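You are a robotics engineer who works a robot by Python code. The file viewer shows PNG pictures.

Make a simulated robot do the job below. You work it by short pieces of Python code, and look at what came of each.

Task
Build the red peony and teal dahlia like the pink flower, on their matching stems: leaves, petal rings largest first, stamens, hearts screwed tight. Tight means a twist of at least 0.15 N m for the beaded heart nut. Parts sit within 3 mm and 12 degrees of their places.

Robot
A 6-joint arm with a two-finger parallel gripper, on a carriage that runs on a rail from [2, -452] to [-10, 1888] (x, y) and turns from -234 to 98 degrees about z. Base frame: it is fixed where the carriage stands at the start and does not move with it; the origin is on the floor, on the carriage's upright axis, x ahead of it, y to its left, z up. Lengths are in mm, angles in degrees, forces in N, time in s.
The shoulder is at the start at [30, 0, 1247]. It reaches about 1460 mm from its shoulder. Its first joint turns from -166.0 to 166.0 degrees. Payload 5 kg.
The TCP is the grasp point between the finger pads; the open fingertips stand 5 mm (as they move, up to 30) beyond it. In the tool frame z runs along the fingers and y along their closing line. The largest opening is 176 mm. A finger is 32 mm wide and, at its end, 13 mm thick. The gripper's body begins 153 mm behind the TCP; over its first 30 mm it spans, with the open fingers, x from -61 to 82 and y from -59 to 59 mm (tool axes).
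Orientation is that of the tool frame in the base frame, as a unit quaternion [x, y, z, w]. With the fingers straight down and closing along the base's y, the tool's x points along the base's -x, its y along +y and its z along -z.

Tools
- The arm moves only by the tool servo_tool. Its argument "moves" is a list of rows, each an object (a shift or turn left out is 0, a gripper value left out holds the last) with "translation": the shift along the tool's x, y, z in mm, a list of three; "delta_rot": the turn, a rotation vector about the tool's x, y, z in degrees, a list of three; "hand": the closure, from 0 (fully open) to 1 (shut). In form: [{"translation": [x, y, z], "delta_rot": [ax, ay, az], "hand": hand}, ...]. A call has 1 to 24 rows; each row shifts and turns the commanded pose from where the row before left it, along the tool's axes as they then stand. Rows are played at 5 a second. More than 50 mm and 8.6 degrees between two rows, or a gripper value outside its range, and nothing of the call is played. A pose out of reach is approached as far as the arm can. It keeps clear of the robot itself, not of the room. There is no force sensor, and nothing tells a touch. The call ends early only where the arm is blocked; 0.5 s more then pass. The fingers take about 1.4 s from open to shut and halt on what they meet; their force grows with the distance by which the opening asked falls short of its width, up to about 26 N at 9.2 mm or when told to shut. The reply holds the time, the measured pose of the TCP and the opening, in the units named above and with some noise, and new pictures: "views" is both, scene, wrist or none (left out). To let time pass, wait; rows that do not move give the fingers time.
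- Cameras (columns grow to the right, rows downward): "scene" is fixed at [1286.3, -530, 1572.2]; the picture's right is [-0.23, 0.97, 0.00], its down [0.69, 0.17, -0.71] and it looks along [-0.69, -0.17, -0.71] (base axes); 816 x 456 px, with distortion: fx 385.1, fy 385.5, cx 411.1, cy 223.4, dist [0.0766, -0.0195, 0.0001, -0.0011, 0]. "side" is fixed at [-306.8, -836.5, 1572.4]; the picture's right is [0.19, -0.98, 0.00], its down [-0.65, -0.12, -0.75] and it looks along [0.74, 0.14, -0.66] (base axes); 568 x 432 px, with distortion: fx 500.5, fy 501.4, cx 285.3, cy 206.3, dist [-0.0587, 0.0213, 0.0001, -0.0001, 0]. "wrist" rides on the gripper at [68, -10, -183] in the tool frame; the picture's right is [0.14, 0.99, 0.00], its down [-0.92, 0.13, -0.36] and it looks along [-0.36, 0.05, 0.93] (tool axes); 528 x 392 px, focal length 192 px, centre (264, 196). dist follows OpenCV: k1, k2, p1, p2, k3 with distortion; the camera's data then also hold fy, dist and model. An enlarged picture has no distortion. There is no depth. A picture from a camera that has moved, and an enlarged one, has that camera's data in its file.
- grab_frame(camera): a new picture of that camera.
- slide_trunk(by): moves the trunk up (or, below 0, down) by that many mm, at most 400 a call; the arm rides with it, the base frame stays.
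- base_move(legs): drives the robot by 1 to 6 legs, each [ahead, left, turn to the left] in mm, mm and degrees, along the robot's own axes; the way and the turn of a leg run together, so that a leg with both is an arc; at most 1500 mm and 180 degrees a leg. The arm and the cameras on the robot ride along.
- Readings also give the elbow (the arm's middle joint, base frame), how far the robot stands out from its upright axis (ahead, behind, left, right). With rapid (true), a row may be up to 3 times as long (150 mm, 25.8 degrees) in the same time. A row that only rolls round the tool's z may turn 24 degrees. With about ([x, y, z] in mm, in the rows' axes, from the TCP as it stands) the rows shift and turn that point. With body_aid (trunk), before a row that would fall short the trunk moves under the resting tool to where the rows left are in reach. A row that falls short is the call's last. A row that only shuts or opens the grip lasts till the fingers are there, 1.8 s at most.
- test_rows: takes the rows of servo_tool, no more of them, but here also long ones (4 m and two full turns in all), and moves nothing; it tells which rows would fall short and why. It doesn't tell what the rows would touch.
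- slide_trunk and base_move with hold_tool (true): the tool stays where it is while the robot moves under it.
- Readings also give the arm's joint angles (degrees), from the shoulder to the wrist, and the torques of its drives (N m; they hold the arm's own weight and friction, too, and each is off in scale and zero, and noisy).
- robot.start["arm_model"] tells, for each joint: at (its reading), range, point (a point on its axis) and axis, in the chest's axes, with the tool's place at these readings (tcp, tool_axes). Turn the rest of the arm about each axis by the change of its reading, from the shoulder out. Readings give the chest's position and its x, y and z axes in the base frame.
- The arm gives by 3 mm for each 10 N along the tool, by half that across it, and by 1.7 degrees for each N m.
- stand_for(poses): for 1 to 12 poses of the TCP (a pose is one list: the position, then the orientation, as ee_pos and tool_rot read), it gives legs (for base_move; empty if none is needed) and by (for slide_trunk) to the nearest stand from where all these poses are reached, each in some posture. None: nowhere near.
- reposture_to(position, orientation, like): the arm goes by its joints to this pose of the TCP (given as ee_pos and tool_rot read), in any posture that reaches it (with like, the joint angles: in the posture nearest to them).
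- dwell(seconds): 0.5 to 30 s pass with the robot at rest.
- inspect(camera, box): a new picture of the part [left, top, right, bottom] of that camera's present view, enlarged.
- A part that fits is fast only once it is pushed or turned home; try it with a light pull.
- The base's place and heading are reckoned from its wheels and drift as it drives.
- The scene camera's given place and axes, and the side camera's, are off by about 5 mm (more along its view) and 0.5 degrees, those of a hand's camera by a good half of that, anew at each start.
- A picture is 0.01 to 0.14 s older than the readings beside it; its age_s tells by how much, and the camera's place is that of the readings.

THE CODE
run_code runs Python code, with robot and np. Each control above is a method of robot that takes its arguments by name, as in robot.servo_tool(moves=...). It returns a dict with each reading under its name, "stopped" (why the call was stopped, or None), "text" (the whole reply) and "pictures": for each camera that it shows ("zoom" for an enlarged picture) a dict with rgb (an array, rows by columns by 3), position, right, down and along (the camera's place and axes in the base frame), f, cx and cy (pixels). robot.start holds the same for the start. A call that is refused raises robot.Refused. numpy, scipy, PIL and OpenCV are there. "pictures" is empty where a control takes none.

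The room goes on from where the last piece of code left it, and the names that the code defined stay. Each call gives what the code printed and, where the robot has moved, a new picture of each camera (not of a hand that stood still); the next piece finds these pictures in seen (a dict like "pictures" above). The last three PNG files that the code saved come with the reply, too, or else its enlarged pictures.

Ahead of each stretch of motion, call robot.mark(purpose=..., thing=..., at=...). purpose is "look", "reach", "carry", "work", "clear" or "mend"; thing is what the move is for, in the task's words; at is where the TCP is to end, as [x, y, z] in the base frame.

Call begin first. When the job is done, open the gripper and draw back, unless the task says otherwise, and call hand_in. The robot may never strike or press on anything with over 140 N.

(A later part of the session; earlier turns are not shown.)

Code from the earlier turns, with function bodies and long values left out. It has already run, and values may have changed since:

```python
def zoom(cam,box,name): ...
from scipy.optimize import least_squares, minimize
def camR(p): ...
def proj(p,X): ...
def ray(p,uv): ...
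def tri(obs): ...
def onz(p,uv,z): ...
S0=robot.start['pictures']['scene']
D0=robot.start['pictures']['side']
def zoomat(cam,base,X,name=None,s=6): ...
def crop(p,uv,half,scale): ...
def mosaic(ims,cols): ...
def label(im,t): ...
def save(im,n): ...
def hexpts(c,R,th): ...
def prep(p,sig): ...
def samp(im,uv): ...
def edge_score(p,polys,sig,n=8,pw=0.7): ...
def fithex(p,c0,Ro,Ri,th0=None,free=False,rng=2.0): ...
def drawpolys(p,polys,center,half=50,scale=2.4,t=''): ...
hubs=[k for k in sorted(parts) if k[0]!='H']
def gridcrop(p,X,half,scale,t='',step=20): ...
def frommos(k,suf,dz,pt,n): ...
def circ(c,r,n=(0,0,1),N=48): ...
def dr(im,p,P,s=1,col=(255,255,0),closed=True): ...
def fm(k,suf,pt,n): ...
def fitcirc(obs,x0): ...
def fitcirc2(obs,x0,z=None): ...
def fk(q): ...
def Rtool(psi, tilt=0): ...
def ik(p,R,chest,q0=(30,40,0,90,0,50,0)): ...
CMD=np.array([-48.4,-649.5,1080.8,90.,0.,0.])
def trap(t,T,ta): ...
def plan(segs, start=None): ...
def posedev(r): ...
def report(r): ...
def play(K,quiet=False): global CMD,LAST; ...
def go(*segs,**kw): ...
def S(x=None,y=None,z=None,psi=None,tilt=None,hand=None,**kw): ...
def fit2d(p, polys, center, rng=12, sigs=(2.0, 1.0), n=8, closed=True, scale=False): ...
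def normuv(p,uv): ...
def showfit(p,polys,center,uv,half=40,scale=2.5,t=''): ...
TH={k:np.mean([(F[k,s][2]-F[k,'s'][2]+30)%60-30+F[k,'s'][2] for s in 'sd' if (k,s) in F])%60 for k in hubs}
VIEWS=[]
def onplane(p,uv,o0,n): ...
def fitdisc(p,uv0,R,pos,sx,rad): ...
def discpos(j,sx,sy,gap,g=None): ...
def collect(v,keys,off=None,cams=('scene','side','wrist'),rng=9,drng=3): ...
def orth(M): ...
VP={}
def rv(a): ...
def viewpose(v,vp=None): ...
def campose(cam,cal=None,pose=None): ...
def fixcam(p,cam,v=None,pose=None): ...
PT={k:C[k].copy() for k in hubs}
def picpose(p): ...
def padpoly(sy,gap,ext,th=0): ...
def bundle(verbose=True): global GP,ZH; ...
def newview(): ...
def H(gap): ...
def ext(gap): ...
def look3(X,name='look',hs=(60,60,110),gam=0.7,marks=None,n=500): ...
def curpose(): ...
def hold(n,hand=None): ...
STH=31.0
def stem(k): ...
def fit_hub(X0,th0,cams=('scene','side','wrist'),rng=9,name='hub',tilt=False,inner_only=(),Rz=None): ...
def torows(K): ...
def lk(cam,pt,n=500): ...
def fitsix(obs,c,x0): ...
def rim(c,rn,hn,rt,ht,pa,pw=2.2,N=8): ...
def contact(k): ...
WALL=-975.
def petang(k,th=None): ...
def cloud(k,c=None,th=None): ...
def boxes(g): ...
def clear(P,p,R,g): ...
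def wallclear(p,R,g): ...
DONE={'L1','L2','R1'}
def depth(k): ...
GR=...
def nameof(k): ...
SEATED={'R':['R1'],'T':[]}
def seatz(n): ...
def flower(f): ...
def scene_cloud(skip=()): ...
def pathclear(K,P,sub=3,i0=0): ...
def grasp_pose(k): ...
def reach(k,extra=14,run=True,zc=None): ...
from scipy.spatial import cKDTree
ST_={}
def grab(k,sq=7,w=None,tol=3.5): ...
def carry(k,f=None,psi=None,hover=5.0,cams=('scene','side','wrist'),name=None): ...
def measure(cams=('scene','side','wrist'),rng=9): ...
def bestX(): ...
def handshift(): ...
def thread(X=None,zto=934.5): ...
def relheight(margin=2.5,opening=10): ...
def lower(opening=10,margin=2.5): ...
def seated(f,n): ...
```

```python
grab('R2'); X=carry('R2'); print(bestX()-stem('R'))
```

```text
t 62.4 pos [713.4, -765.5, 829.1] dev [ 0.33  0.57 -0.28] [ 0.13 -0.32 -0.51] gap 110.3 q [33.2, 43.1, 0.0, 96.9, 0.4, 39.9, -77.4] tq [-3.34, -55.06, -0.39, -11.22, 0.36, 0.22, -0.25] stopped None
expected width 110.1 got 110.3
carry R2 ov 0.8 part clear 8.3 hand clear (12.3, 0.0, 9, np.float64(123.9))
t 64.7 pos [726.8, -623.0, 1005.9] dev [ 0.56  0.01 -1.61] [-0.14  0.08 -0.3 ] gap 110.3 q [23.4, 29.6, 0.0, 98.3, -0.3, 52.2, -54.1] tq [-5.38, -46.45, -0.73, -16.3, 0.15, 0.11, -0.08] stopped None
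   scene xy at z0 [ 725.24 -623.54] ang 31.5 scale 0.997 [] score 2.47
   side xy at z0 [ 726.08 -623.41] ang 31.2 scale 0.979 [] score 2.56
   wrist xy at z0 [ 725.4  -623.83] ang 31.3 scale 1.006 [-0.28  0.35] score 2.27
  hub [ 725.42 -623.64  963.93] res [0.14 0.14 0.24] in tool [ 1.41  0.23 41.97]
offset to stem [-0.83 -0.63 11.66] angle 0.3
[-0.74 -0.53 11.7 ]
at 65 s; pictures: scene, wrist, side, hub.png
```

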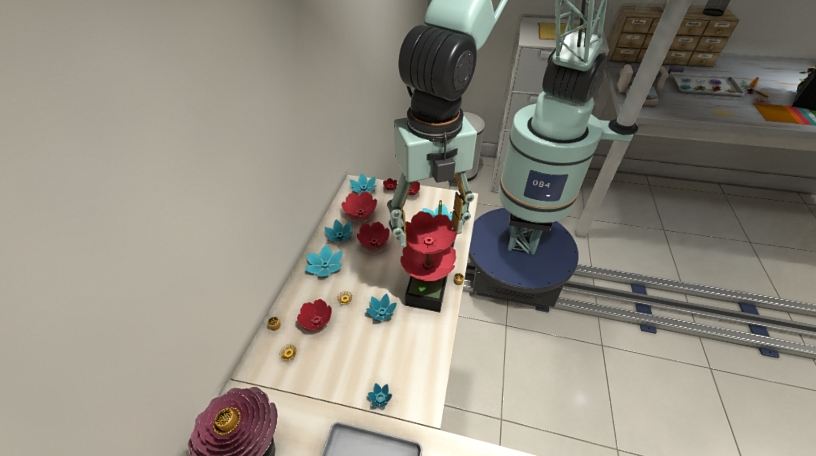

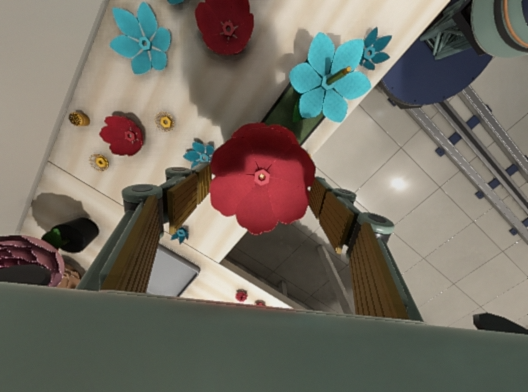

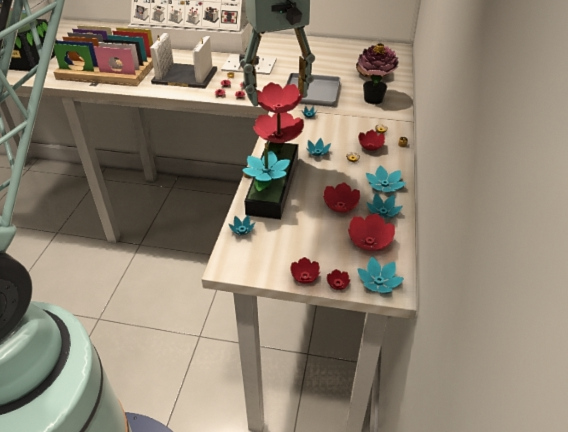

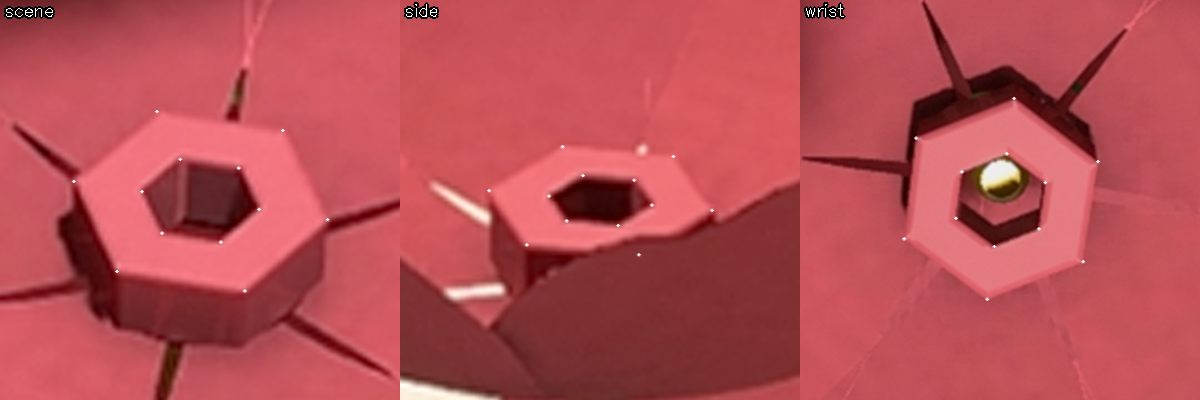

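```python
thread(); lower()
```

```text
correct [0.74 0.53] -0.33085565628789126
t 66.4 pos [727.2, -622.2, 979.0] dev [0.22 0.27 0.96] [-0.16 -0.28 -0.41] gap 110.3 q [23.4, 30.8, 0.0, 99.9, -0.1, 49.1, -54.3] tq [-2.97, -45.66, -1.05, -13.3, 0.14, 1.08, -0.3] stopped None
shift in hand [-0.15  0.23] 2.03
let go 2.0 mm above its seat
t 67.7 pos [727.3, -622.8, 938.5] dev [ 0.32 -0.33 -0.05] [ 0.17 -0.19 -0.3 ] gap 110.3 q [23.5, 33.0, 0.0, 101.7, 0.2, 45.2, -54.5] tq [-5.27, -48.62, -0.68, -14.14, 0.25, 0.04, -0.32] stopped None
t 68.5 pos [727.8, -621.5, 938.5] dev [ 0.82  0.97 -0.05] [ 0.17 -0.19 -0.3 ] gap 120.5 q [23.5, 33.0, 0.0, 101.6, 0.2, 45.3, -54.5] tq [-4.16, -48.48, -1.43, -14.24, 0.22, -0.04, -0.2] stopped None
   scene hub top above its seat -0.25 score 1.53
   side hub top above its seat -0.25 score 1.54
at 69 s; pictures: scene, wrist, side, hand.png, seat.png
```

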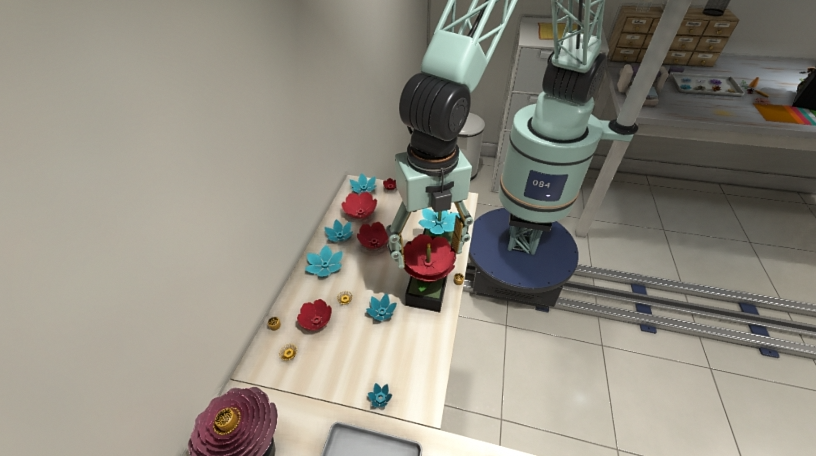

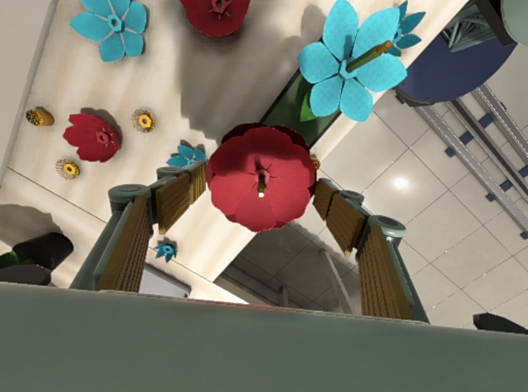

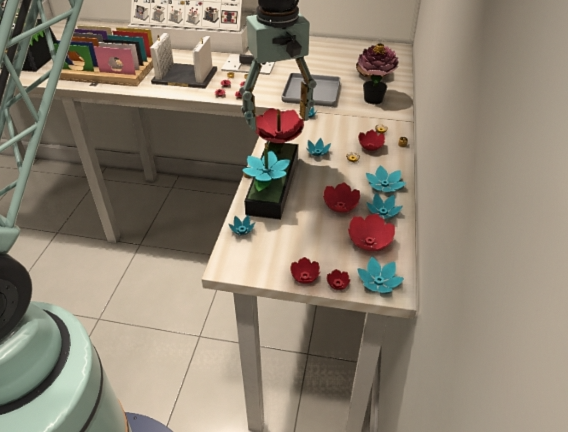

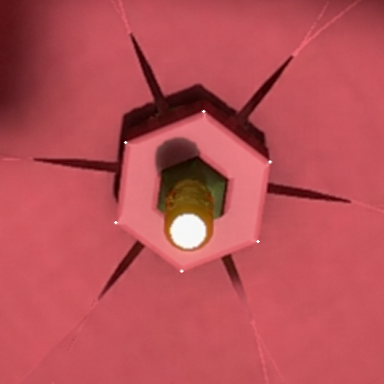

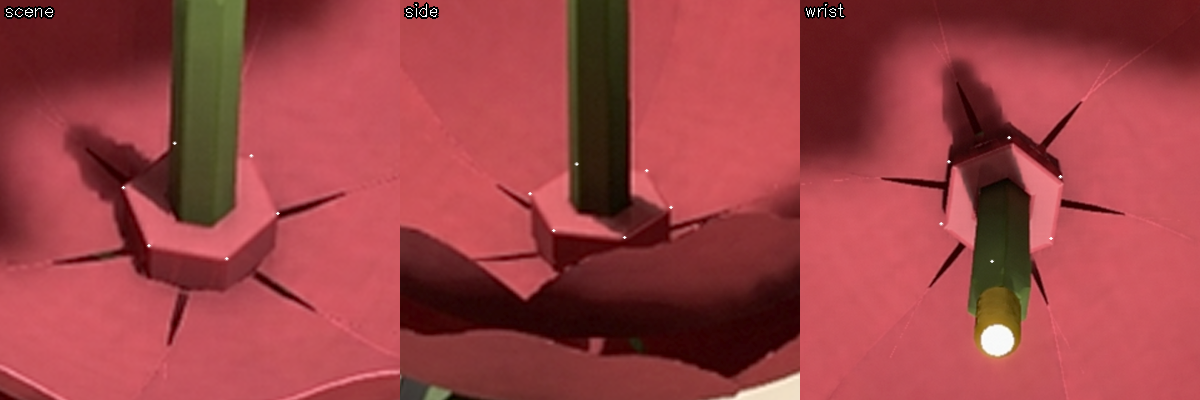

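```python
K=reach('T2',extra=11,run=False); print(K[:,:5]); print(robot.test_rows(moves=torows(K))['text'])
p,psi,tilt,w=grasp_pose('T2'); R=Rtool(psi,tilt); print(ik(p,R,np.array([1,-320,1049.])), 'wrist centre',p+R@[0,0,-333])
B=boxes(w+11)
for b_ in B: print(b_.ravel(), round(min((p+R@[b_[i][0],b_[j][1],b_[l][2]])[1] for i in (0,1) for j in (0,1) for l in (0,1))-WALL,1))
```

```text
reach T2 [ 703.68 -895.3   814.51] 48.2 ov 0.9 clear others (12.2, 5.3, 16, np.float64(10.1)) own (5.3, 15.7, 16, np.float64(10.1))
[[ 726.98 -622.47  938.55  121.26    0.  ]
 [ 726.98 -622.47  948.92  121.26    0.  ]
 [ 726.94 -622.98  974.86  121.12    0.02]
 [ 726.03 -633.66  985.28  118.26    0.49]
 [ 723.96 -657.82  985.28  111.8     1.55]
 [ 721.55 -686.04  985.28  104.24    2.8 ]
 [ 719.14 -714.27  985.28   96.68    4.04]
 [ 716.73 -742.5   985.28   89.12    5.28]
 [ 714.32 -770.73  985.28   81.56    6.52]
 [ 711.91 -798.95  985.1    74.      7.76]
 [ 709.5  -827.18  974.43   66.44    9.  ]
 [ 707.09 -855.41  947.47   58.88   10.25]
 [ 704.89 -881.1   914.08   52.     11.38]
 [ 703.79 -894.01  880.69   48.54   11.94]
 [ 703.68 -895.3   847.31   48.2    12.  ]
 [ 703.68 -895.3   822.71   48.2    12.  ]
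 [ 703.68 -895.3   814.51   48.2    12.  ]]
every row is in reach
(array([40.43, 44.55,  0.  , 96.94, -0.64, 26.5 ,  1.9 ]), np.float64(1.0045081706018111e-09)) wrist centre [ 652.07 -849.15 1140.24]
[-16.   -63.02   8.7   16.   -50.02  26.7 ] 18.6
[-16.   -70.02  -9.3   16.   -50.02   8.7 ] 15.9
[-18.   -79.02 -30.3   18.   -50.02  -7.3 ] 10.1
[-18.   -80.02 -80.3   18.   -50.02 -30.3 ] 12.5
[-16.    50.02   8.7   16.    63.02  26.7 ] 102.9
[-16.    50.02  -9.3   16.    70.02   8.7 ] 105.4
[-18.    50.02 -30.3   18.    79.02  -7.3 ] 106.3
[-18.    50.02 -80.3   18.    80.02 -30.3 ] 109.5
[ -61.  -59. -230.   61.   59. -153.] 17.2
[  40.  -27. -205.   84.    7. -165.] 108.5
at 69 s; pictures: scene, wrist, side
```

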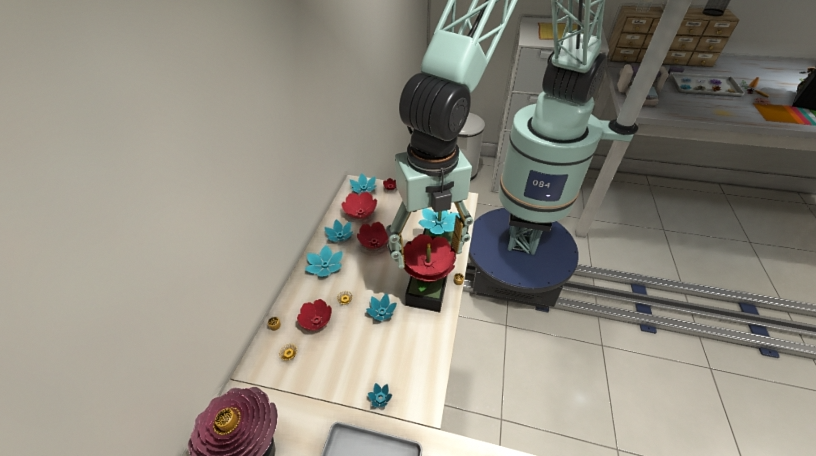

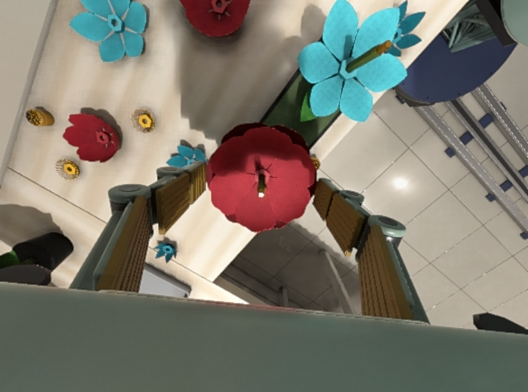

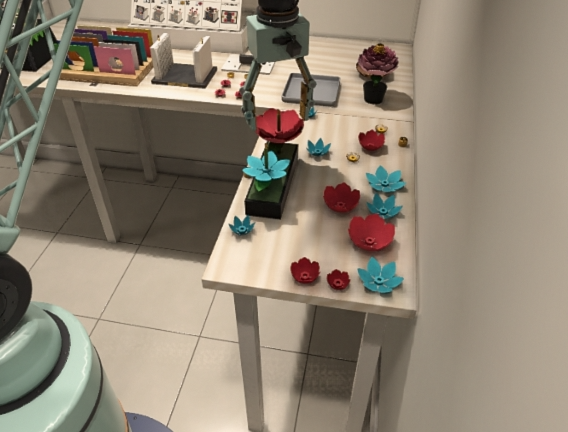

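```python
reach('T2',extra=11)
```

```text
reach T2 [ 703.68 -895.3   814.51] 48.2 ov 0.9 clear others (12.2, 5.3, 16, np.float64(10.1)) own (5.3, 15.7, 16, np.float64(10.1))
t 72.3 pos [704.4, -894.5, 815.3] dev [0.72 0.8  0.79] [ 0.14 -0.11 -0.26] gap 100.4 q [40.4, 44.5, 0.0, 97.1, -0.6, 26.4, 2.1] tq [-5.11, -57.14, -0.77, -12.42, 0.13, -0.53, -0.18] stopped None
hub in tool [ 2.02 -1.15 28.34] planned [ 1.87 -0.   27.58]
at 72 s; pictures: scene, wrist, side, look.png
```

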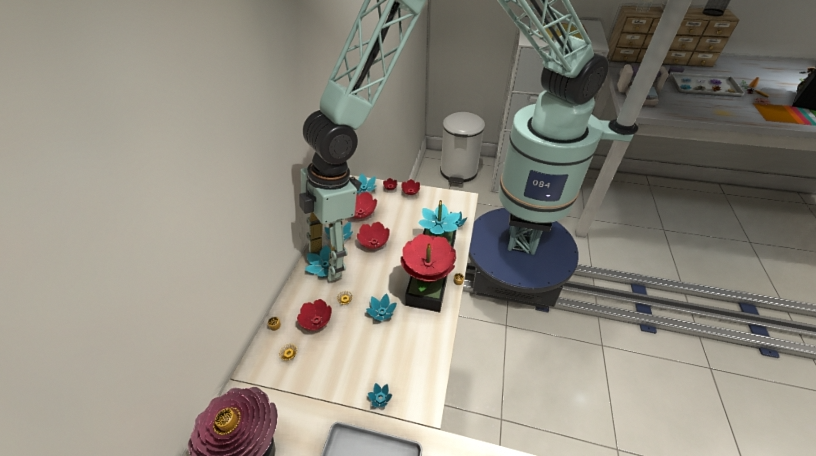

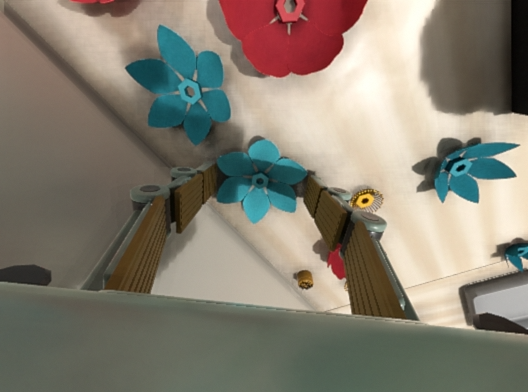

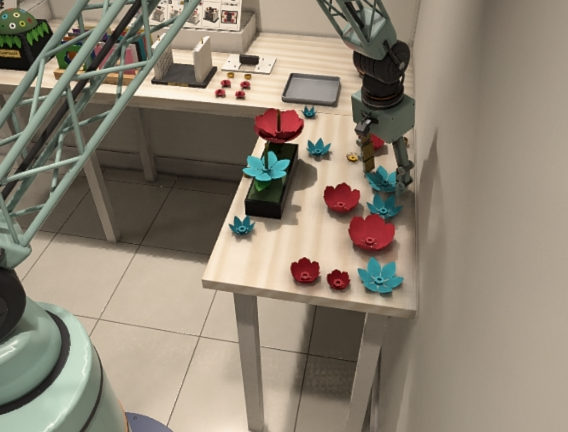

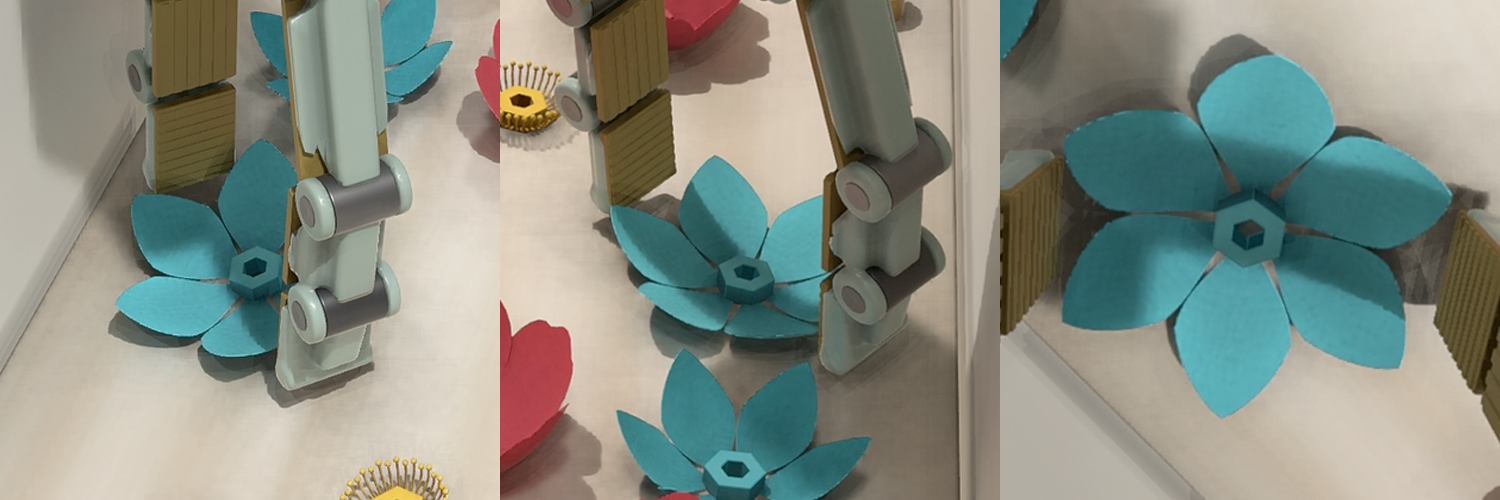

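```python
grab('T2'); X=carry('T2'); print(bestX()-stem('T'))
```

```text
t 74.1 pos [704.4, -894.5, 815.4] dev [0.72 0.8  0.89] [ 0.08  0.04 -0.28] gap 89.2 q [40.4, 44.5, 0.0, 97.1, -0.6, 26.5, 2.2] tq [-4.54, -56.44, -0.37, -13.72, 0.14, -0.43, -0.3] stopped None
expected width 89.0 got 89.2
carry T2 ov 1.0 part clear 8.5 hand clear (18.5, 0.0, 13, np.float64(13.9))
t 77.1 pos [577.7, -623.1, 992.5] dev [ 0.87 -0.97 -0.14] [-0.27 -0.27 -0.41] gap 89.2 q [29.0, 16.4, 0.0, 125.5, -0.2, 25.9, 0.3] tq [-3.45, -31.45, 0.2, -13.96, 0.11, -0.74, -0.13] stopped None
   scene xy at z0 [ 580.83 -624.21] ang 30.6 scale 0.987 [] score 2.24
   side xy at z0 [ 579.47 -624.48] ang 31.4 scale 0.993 [] score 2.92
   wrist xy at z0 [ 582.05 -625.38] ang 30.5 scale 1.002 [ 0.31 -1.12] score 2.07
  hub [ 581.09 -624.56  965.1 ] res [0.42 0.93 1.14] in tool [ 2.28  0.43 27.55]
offset to stem [ 0.83 -0.55 12.83] angle -0.5
[ 0.18 -0.35 12.48]
at 77 s; pictures: scene, wrist, side, hub.png
```

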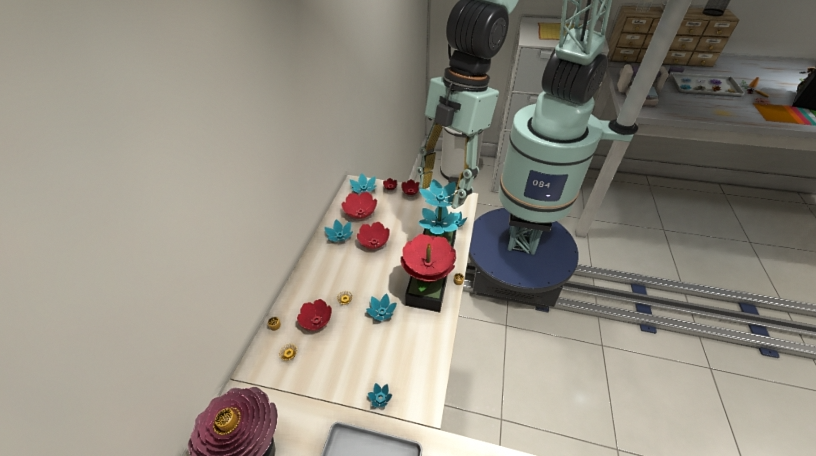

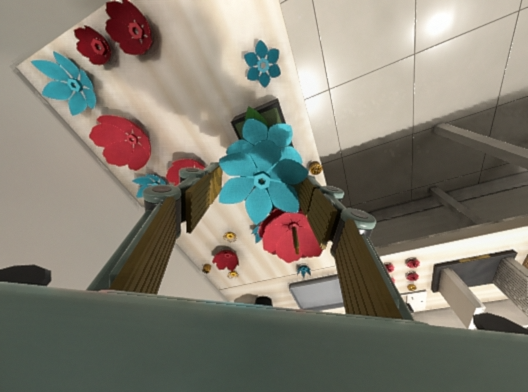

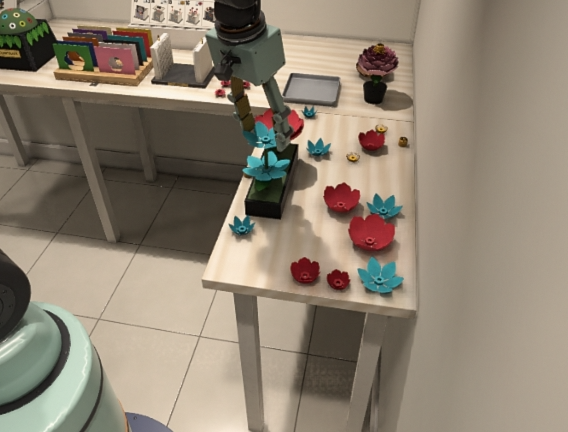

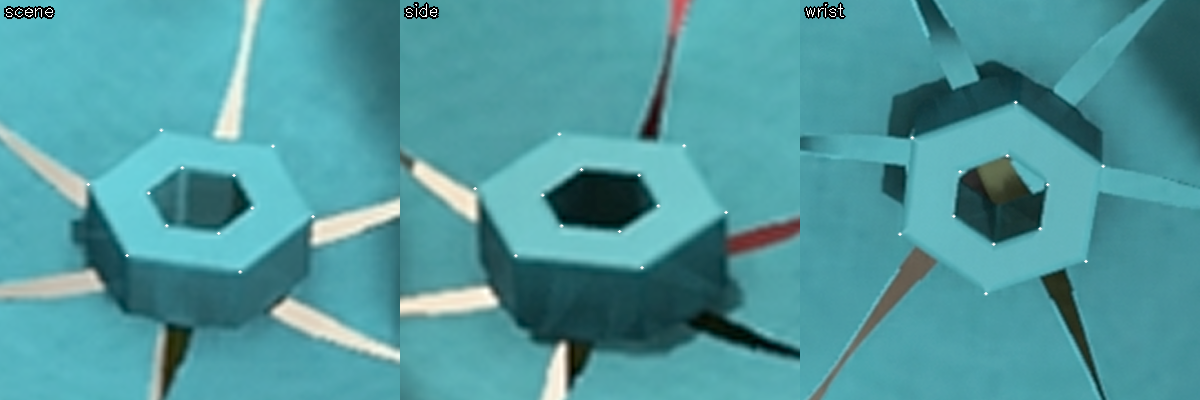

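```python
thread(); lower()
```

```text
correct [-0.18  0.35] 0.4912254702572838
t 78.8 pos [577.1, -620.7, 962.5] dev [0.45 1.08 0.12] [-0.22 -0.05 -0.41] gap 89.2 q [28.8, 18.6, 0.0, 127.0, -0.6, 22.3, 0.9] tq [-5.38, -30.6, -0.76, -12.01, 0.68, -0.59, -0.1] stopped None
shift in hand [-0.01 -0.15] 1.34
let go 3.0 mm above its seat
t 80.2 pos [577.1, -619.8, 925.0] dev [0.45 1.98 1.11] [-0.1  -0.07 -0.37] gap 89.2 q [28.8, 21.7, 0.0, 128.7, -0.6, 17.6, 0.8] tq [-7.05, -32.76, 0.73, -10.3, 0.53, -1.03, -0.33] stopped None
t 80.9 pos [577.1, -619.7, 924.8] dev [0.45 2.08 0.91] [-0.22 -0.05 -0.41] gap 100.0 q [28.8, 21.7, 0.0, 128.7, -0.7, 17.5, 0.9] tq [-2.51, -34.62, -1.38, -9.11, 0.14, -0.5, -0.26] stopped None
   scene hub top above its seat -0.75 score 1.42
   side hub top above its seat 0.25 score 1.4
at 81 s; pictures: scene, wrist, side, hand.png, seat.png
```

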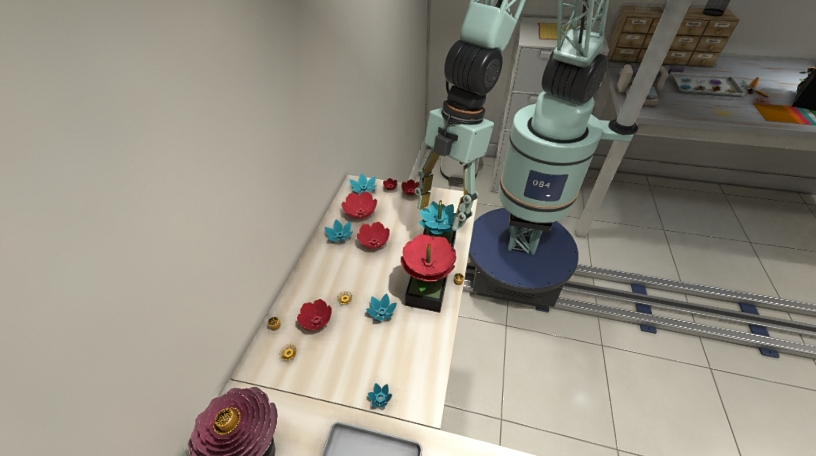

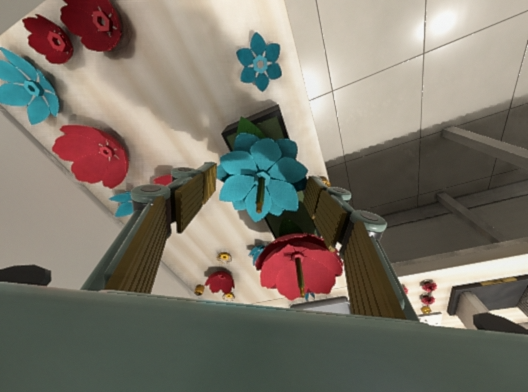

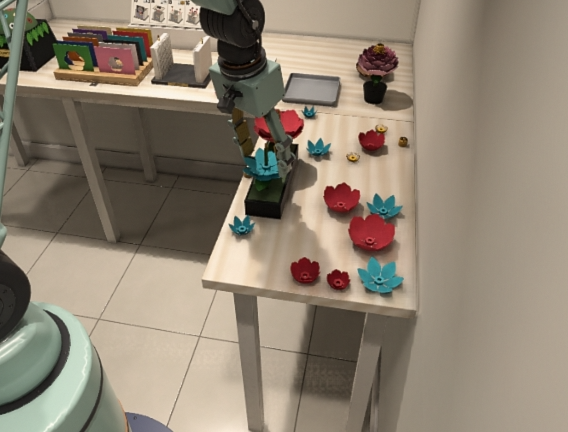

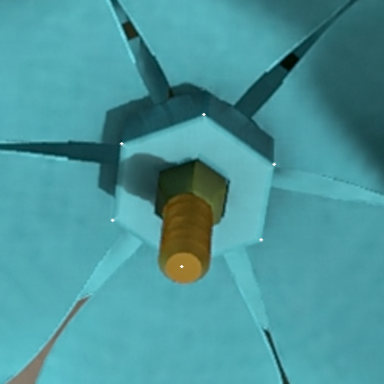

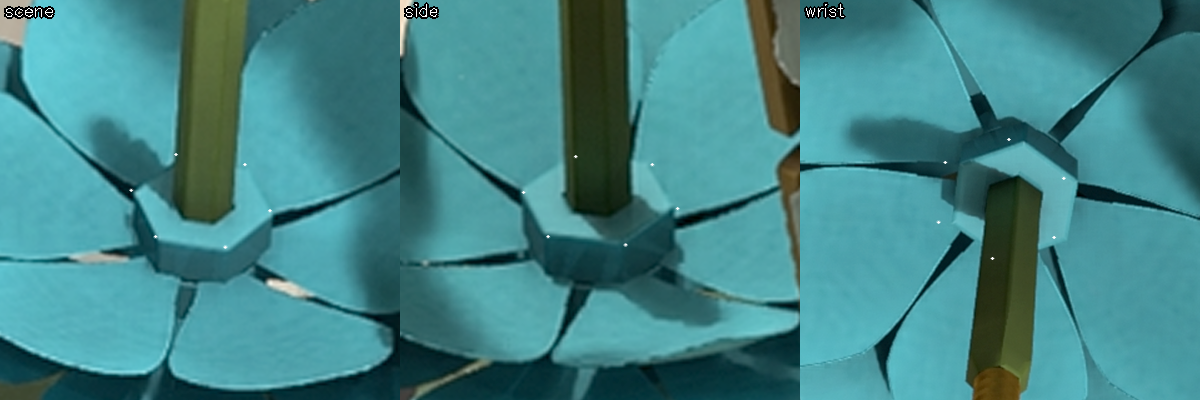

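```python
GR['R3']=(82,91,0); reach('R3',extra=12)
```

```text
reach R3 [ 494.   -873.65  831.7 ] 82.1 ov 0.9 clear others (11.4, 5.0, 14, np.float64(14.4)) own (6.1, 13.0, 14, np.float64(14.4))
t 84.2 pos [495.0, -873.5, 830.4] dev [ 1.    0.15 -1.3 ] [ 0.11 -0.01 -0.26] gap 109.8 q [50.0, 37.6, 0.0, 110.0, 0.0, 32.5, -41.9] tq [-3.72, -48.77, -0.25, -10.06, 0.38, 0.14, -0.49] stopped None
hub in tool [ 0.96 -0.37 43.24] planned [ 0.    0.   44.54]
at 84 s; pictures: scene, wrist, side, look.png
```

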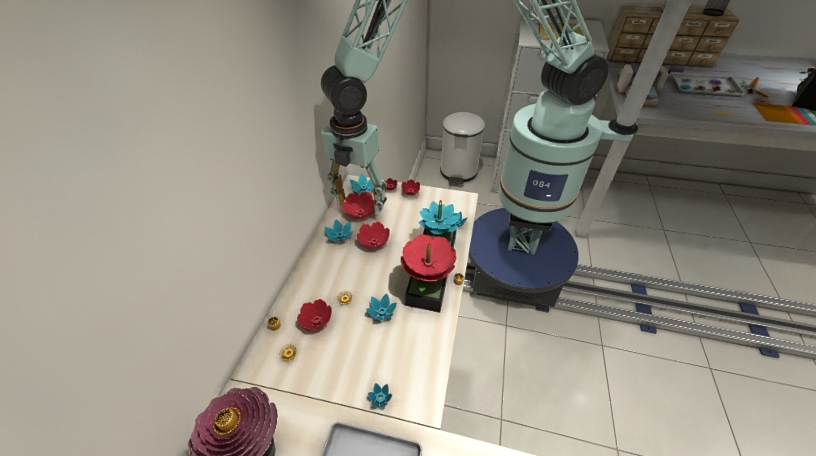

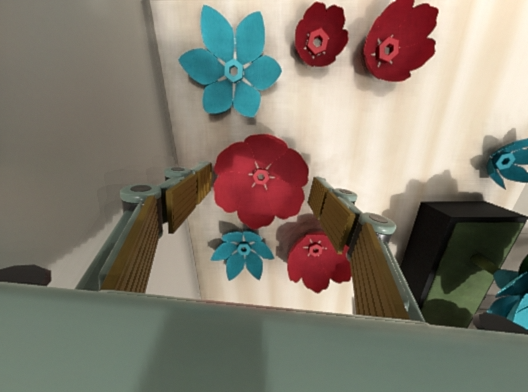

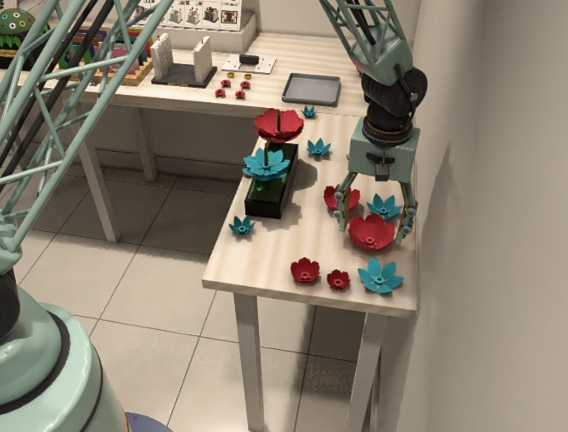

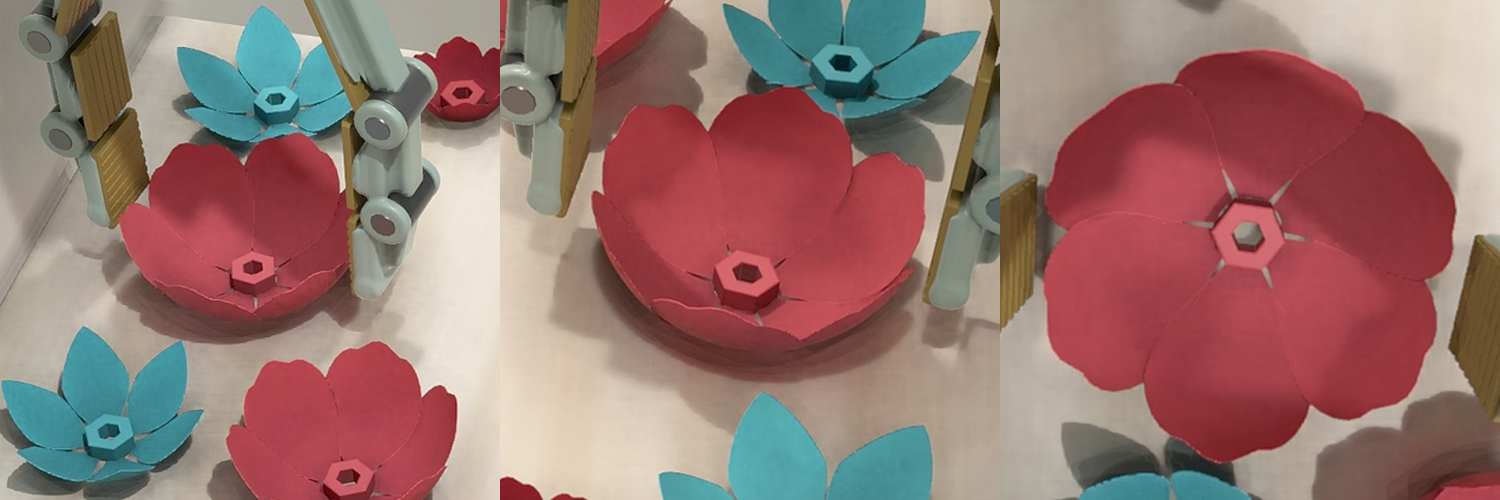

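```python
grab('R3'); X=carry('R3'); print(bestX()-stem('R'))
```

```text
t 85.5 pos [495.0, -873.6, 830.4] dev [ 1.    0.05 -1.3 ] [ 0.    0.   -0.26] gap 97.9 q [50.0, 37.6, 0.0, 110.0, 0.0, 32.4, -41.9] tq [-3.53, -47.74, -0.1, -9.77, 0.05, 0.06, 0.01] stopped None
expected width 98.5 got 97.9
carry R3 ov 1.0 part clear 8.6 hand clear (37.8, 0.0, 15, np.float64(16.4))
t 89.0 pos [726.5, -622.2, 1009.9] dev [0.26 0.81 0.08] [ 0.11  0.12 -0.23] gap 97.9 q [23.6, 29.3, 0.0, 98.2, 0.1, 52.6, -24.7] tq [-3.36, -46.75, -1.19, -16.62, -0.02, -0.01, -0.06] stopped None
   scene xy at z0 [ 723.49 -622.35] ang 30.5 scale 1.002 [] score 2.47
   side xy at z0 [ 728.17 -621.9 ] ang 32.5 scale 0.334 [] score 1.96
   wrist xy at z0 [ 725.34 -621.93] ang 30.5 scale 1.005 [ 3.62 -0.54] score 2.06
  hub [ 725.01 -622.21  967.07] res [0.13 0.36 0.25] in tool [ 1.41 -0.06 42.84]
offset to stem [-1.24  0.8  14.79] angle -0.5
[-1.24  0.8  14.79]
at 89 s; pictures: scene, wrist, side, hub.png
```

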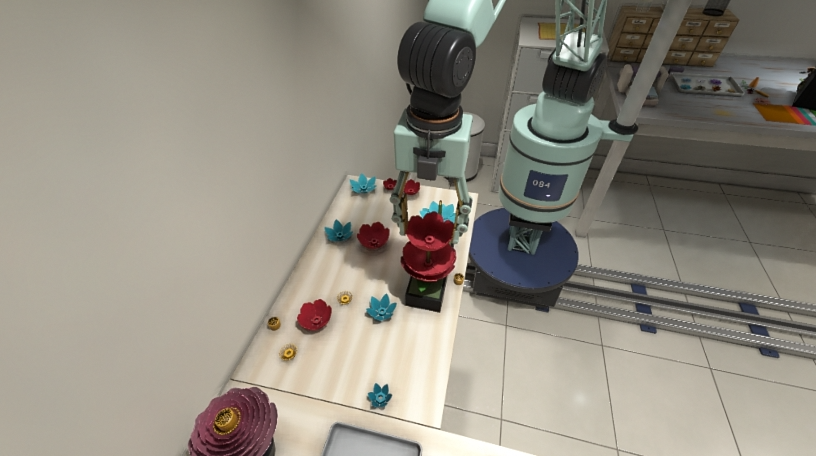

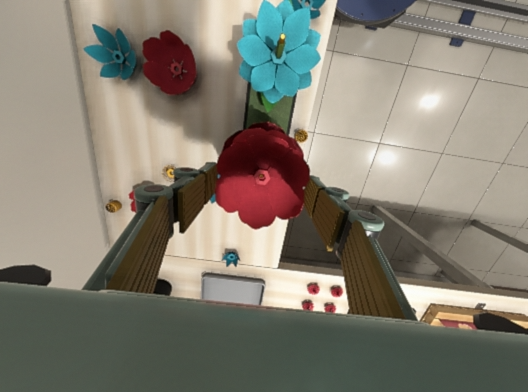

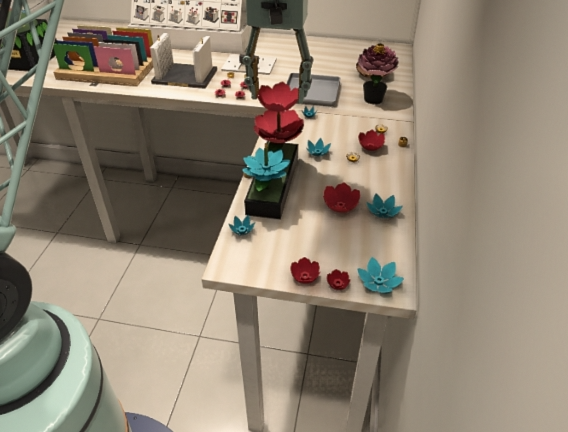

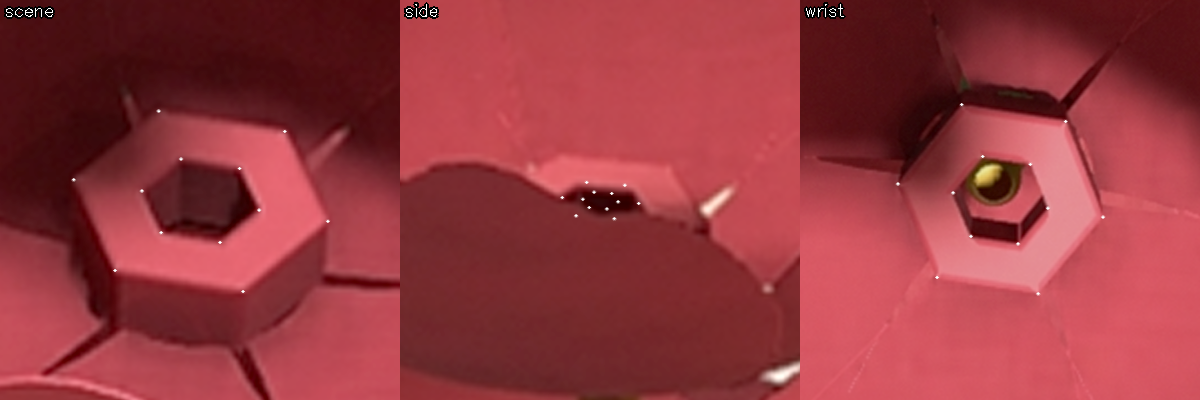

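```python
def vispose():
    v=newview(); V=VIEWS[v]; R,pos=viewpose(v); Wb=fixcam(robot.grab_frame(camera='wrist')['pictures']['wrist'],'wrist',v)
    keys=[]
    for k in hubs:
        if k in DONE or k==ST_.get('k'): continue
        uv=proj(Wb,PT[k])
        if 15<uv[0]<513 and 18<uv[1]<270 and (PT[k]-Wb['position'])@Wb['along']>50: keys.append(k)
    o,g=collect(v,keys,rng=12,drng=7)
    def res(x):
        Rt,pt=viewpose(v,x); Rw,tw=campose('wrist',pose=(Rt,pt)); r=[]
        for cam,_,k,uv,sg in o: q=Rw@(PT[k]-tw); r+=list((q[:2]/q[2]-uv)/sg)
        for cam,_,j,sx,sy,uv,sg in g:
            Rc,tc=campose(cam); q=Rc@(pt+Rt@discpos(j,sx,sy,V['gap'])-tc); r+=list((q[:2]/q[2]-uv)/sg)
        return np.r_[r,x/[.8,.8,.8,.15,.15,.15]]
    s=least_squares(res,np.zeros(6),loss='soft_l1'); s=least_squares(res,s.x,loss='cauchy',f_scale=1.5); VP[v]=s.x
    e=np.linalg.norm(res(s.x)[:-6].reshape(-1,2),axis=1); print('visual pose - reading',s.x,'inliers',int((e<2.5).sum()),'of',len(e))
def measure(cams=('scene','side','wrist'),rng=9):
    vispose(); R,pos=curpose(); X,out=fit_hub(pos+R@ST_['ht'],STH,cams=('scene','wrist'),tilt=True,rng=rng)
    good=[c for c in out if out[c][3]>1.3 and abs(out[c][2][3]-1)<0.03]
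    X,e=tri([(out[c][0],out[c][1]) for c in good])
    ST_.update(X=X,ang=(out['wrist'][2][2]-STH+30)%60-30,out=out); print(good,np.round(e,2),'offset to stem',X-stem(ST_['f']),'angle',round(ST_['ang'],1)); 
    p=out['wrist'][0]; ST_['uvw']=normuv(p,out['wrist'][1])
    return X
def bestX(): return ST_['X']
X=measure()
```

```text
visual pose - reading [-0.44 -0.29 -0.15 -0.03 -0.08  0.05] inliers 10 of 15
   scene xy at z0 [ 723.35 -622.37] ang 30.5 scale 1.002 [] score 2.47
   side xy at z0 [ 728.35 -623.06] ang 31.4 scale 0.476 [] score 1.65
   wrist xy at z0 [ 724.96 -622.25] ang 30.6 scale 1.005 [ 3.62 -0.51] score 2.12
  hub [ 724.58 -622.23  966.53] res [0.07 0.07] in tool [ 1.45  0.22 43.23]
['scene', 'wrist'] [0.07 0.07] offset to stem [-1.67  0.77 14.25] angle -0.4
at 89 s; pictures: col.png, hub.png
```

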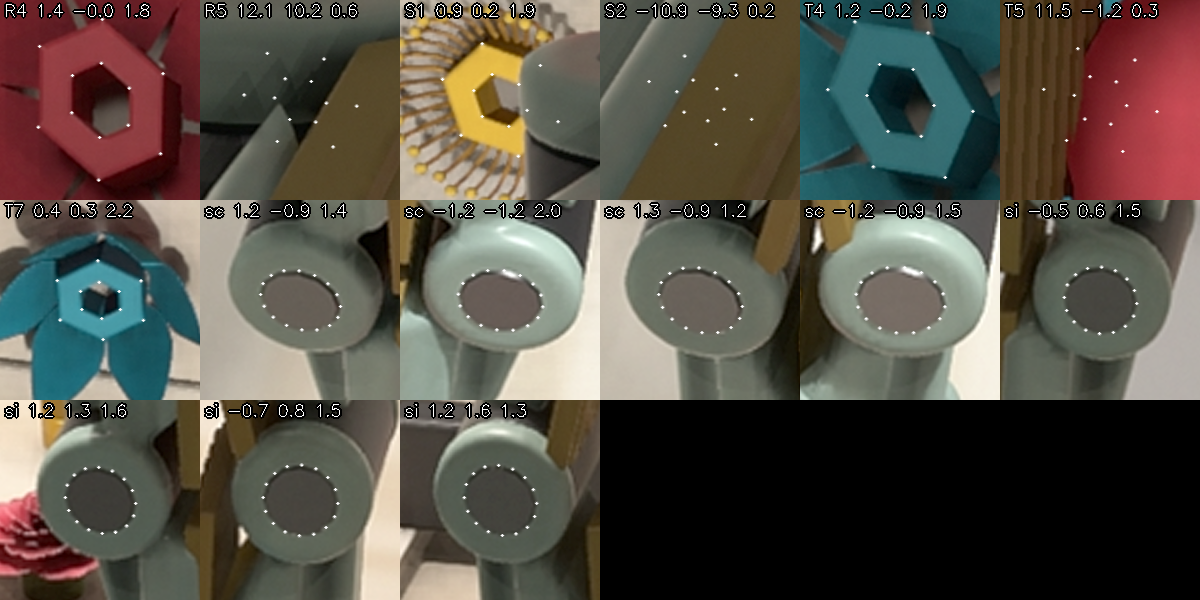

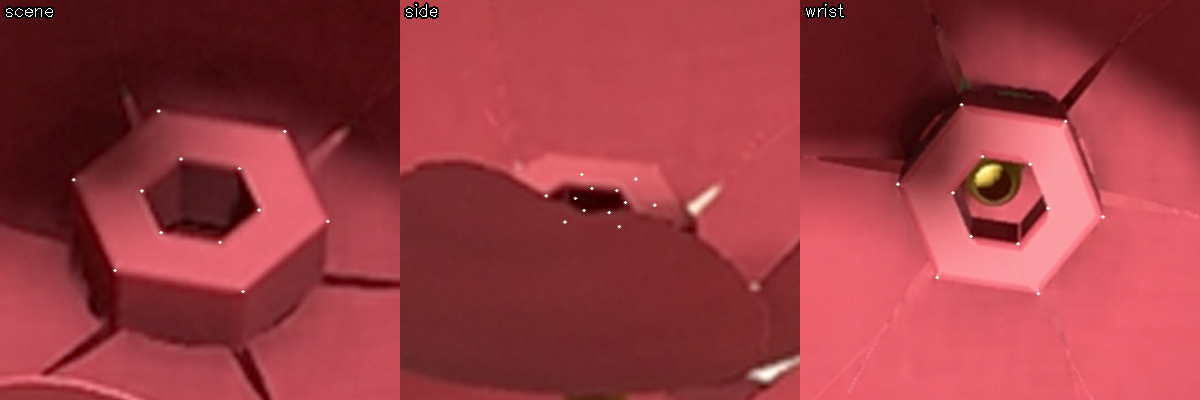

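```python
thread(); lower()
```

```text
correct [ 1.67 -0.77] 0.39573536521707453
t 90.7 pos [729.1, -624.7, 976.4] dev [ 1.19 -0.92 -1.39] [ 0.11  0.   -0.23] gap 97.9 q [23.6, 31.1, 0.0, 99.5, 0.2, 49.5, -24.7] tq [-3.48, -47.17, 0.13, -14.24, 0.12, 0.24, -0.19] stopped None
shift in hand [ 0.09 -0.22] 1.42
let go 9.5 mm above its seat
t 92.0 pos [729.4, -624.1, 954.5] dev [ 1.49 -0.32  0.7 ] [ 0.11  0.   -0.23] gap 97.9 q [23.5, 32.4, 0.0, 100.5, 0.1, 47.2, -24.7] tq [-2.91, -47.05, -0.23, -13.99, 0.41, 0.16, -0.26] stopped None
t 92.9 pos [729.4, -624.2, 954.4] dev [ 1.49 -0.42  0.6 ] [ 0.11  0.   -0.23] gap 107.9 q [23.5, 32.4, 0.0, 100.5, 0.2, 47.1, -24.7] tq [-4.96, -46.57, -1.35, -13.44, 0.3, 0.29, -0.31] stopped None
   scene hub top above its seat -1.0 score 1.49
   side hub top above its seat 0.25 score 0.91
at 93 s; pictures: scene, wrist, side, hand.png, seat.png
```

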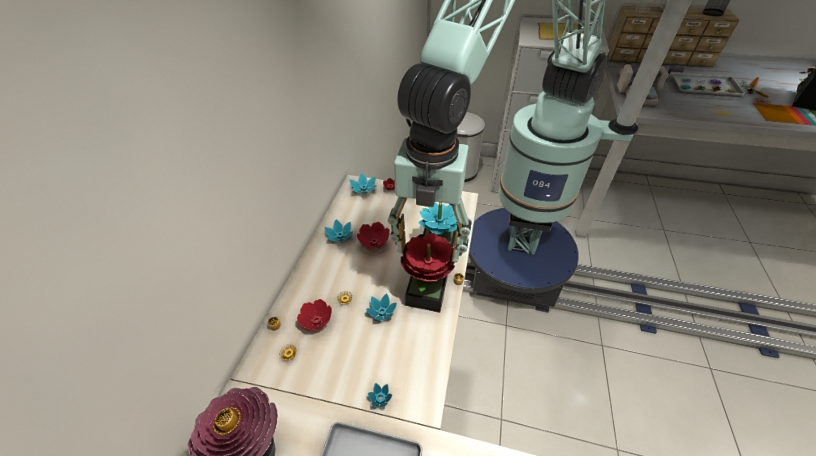

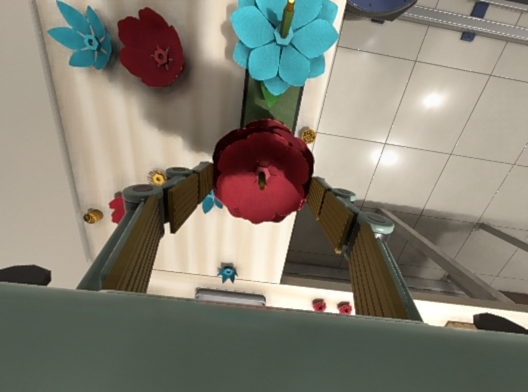

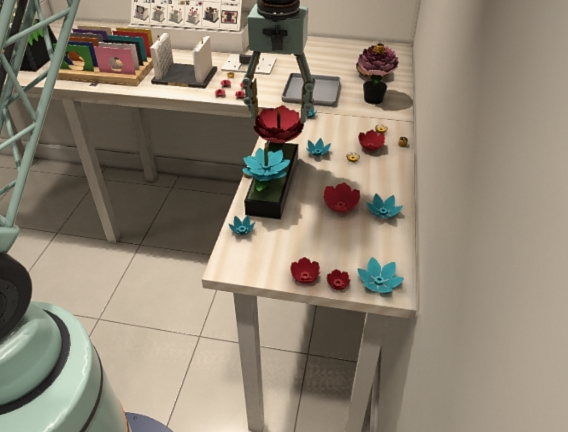

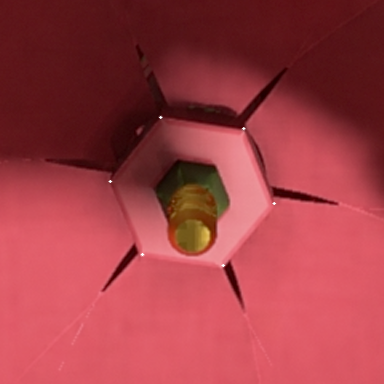

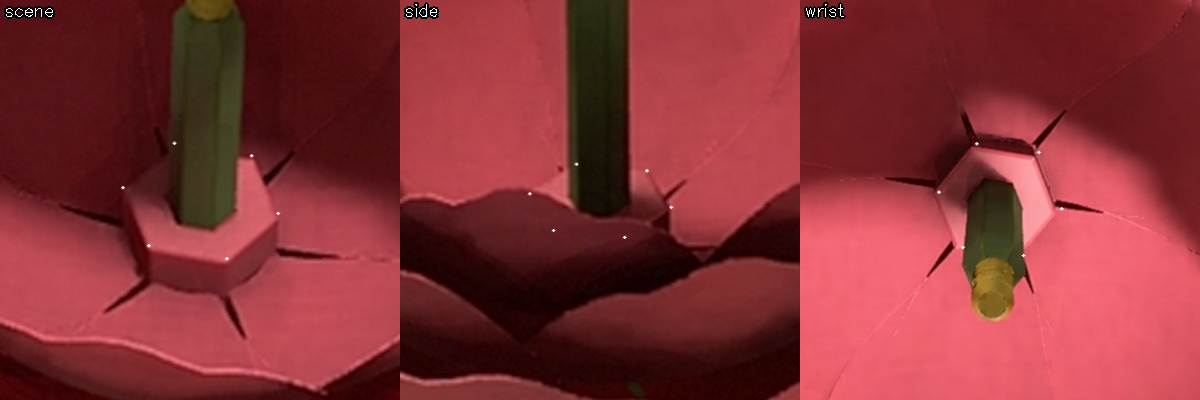

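```python
K=reach('T3',run=False); print(robot.test_rows(moves=torows(K)[:24])['text']); reach('T3')
```

```text
reach T3 [ 384.6  -896.85  819.63] -5.1 ov 0.9 clear others (24.0, 4.0, 19, np.float64(36.8)) own (6.7, 18.0, 19, np.float64(36.8))
every row is in reach
reach T3 [ 384.6  -896.85  819.63] -5.1 ov 0.9 clear others (24.0, 4.0, 19, np.float64(36.8)) own (6.7, 18.0, 19, np.float64(36.8))
t 97.1 pos [385.3, -896.6, 818.5] dev [ 0.7   0.25 -1.13] [ 0.15 -0.01 -0.15] gap 95.1 q [55.7, 34.4, 0.0, 121.8, -18.6, 17.8, 57.0] tq [-2.15, -44.83, -1.32, -8.64, 0.14, -0.02, -0.02] stopped None
hub in tool [ 1.47 -0.67 31.47] planned [ 2.04 -0.   32.54]
at 97 s; pictures: scene, wrist, side, look.png
```

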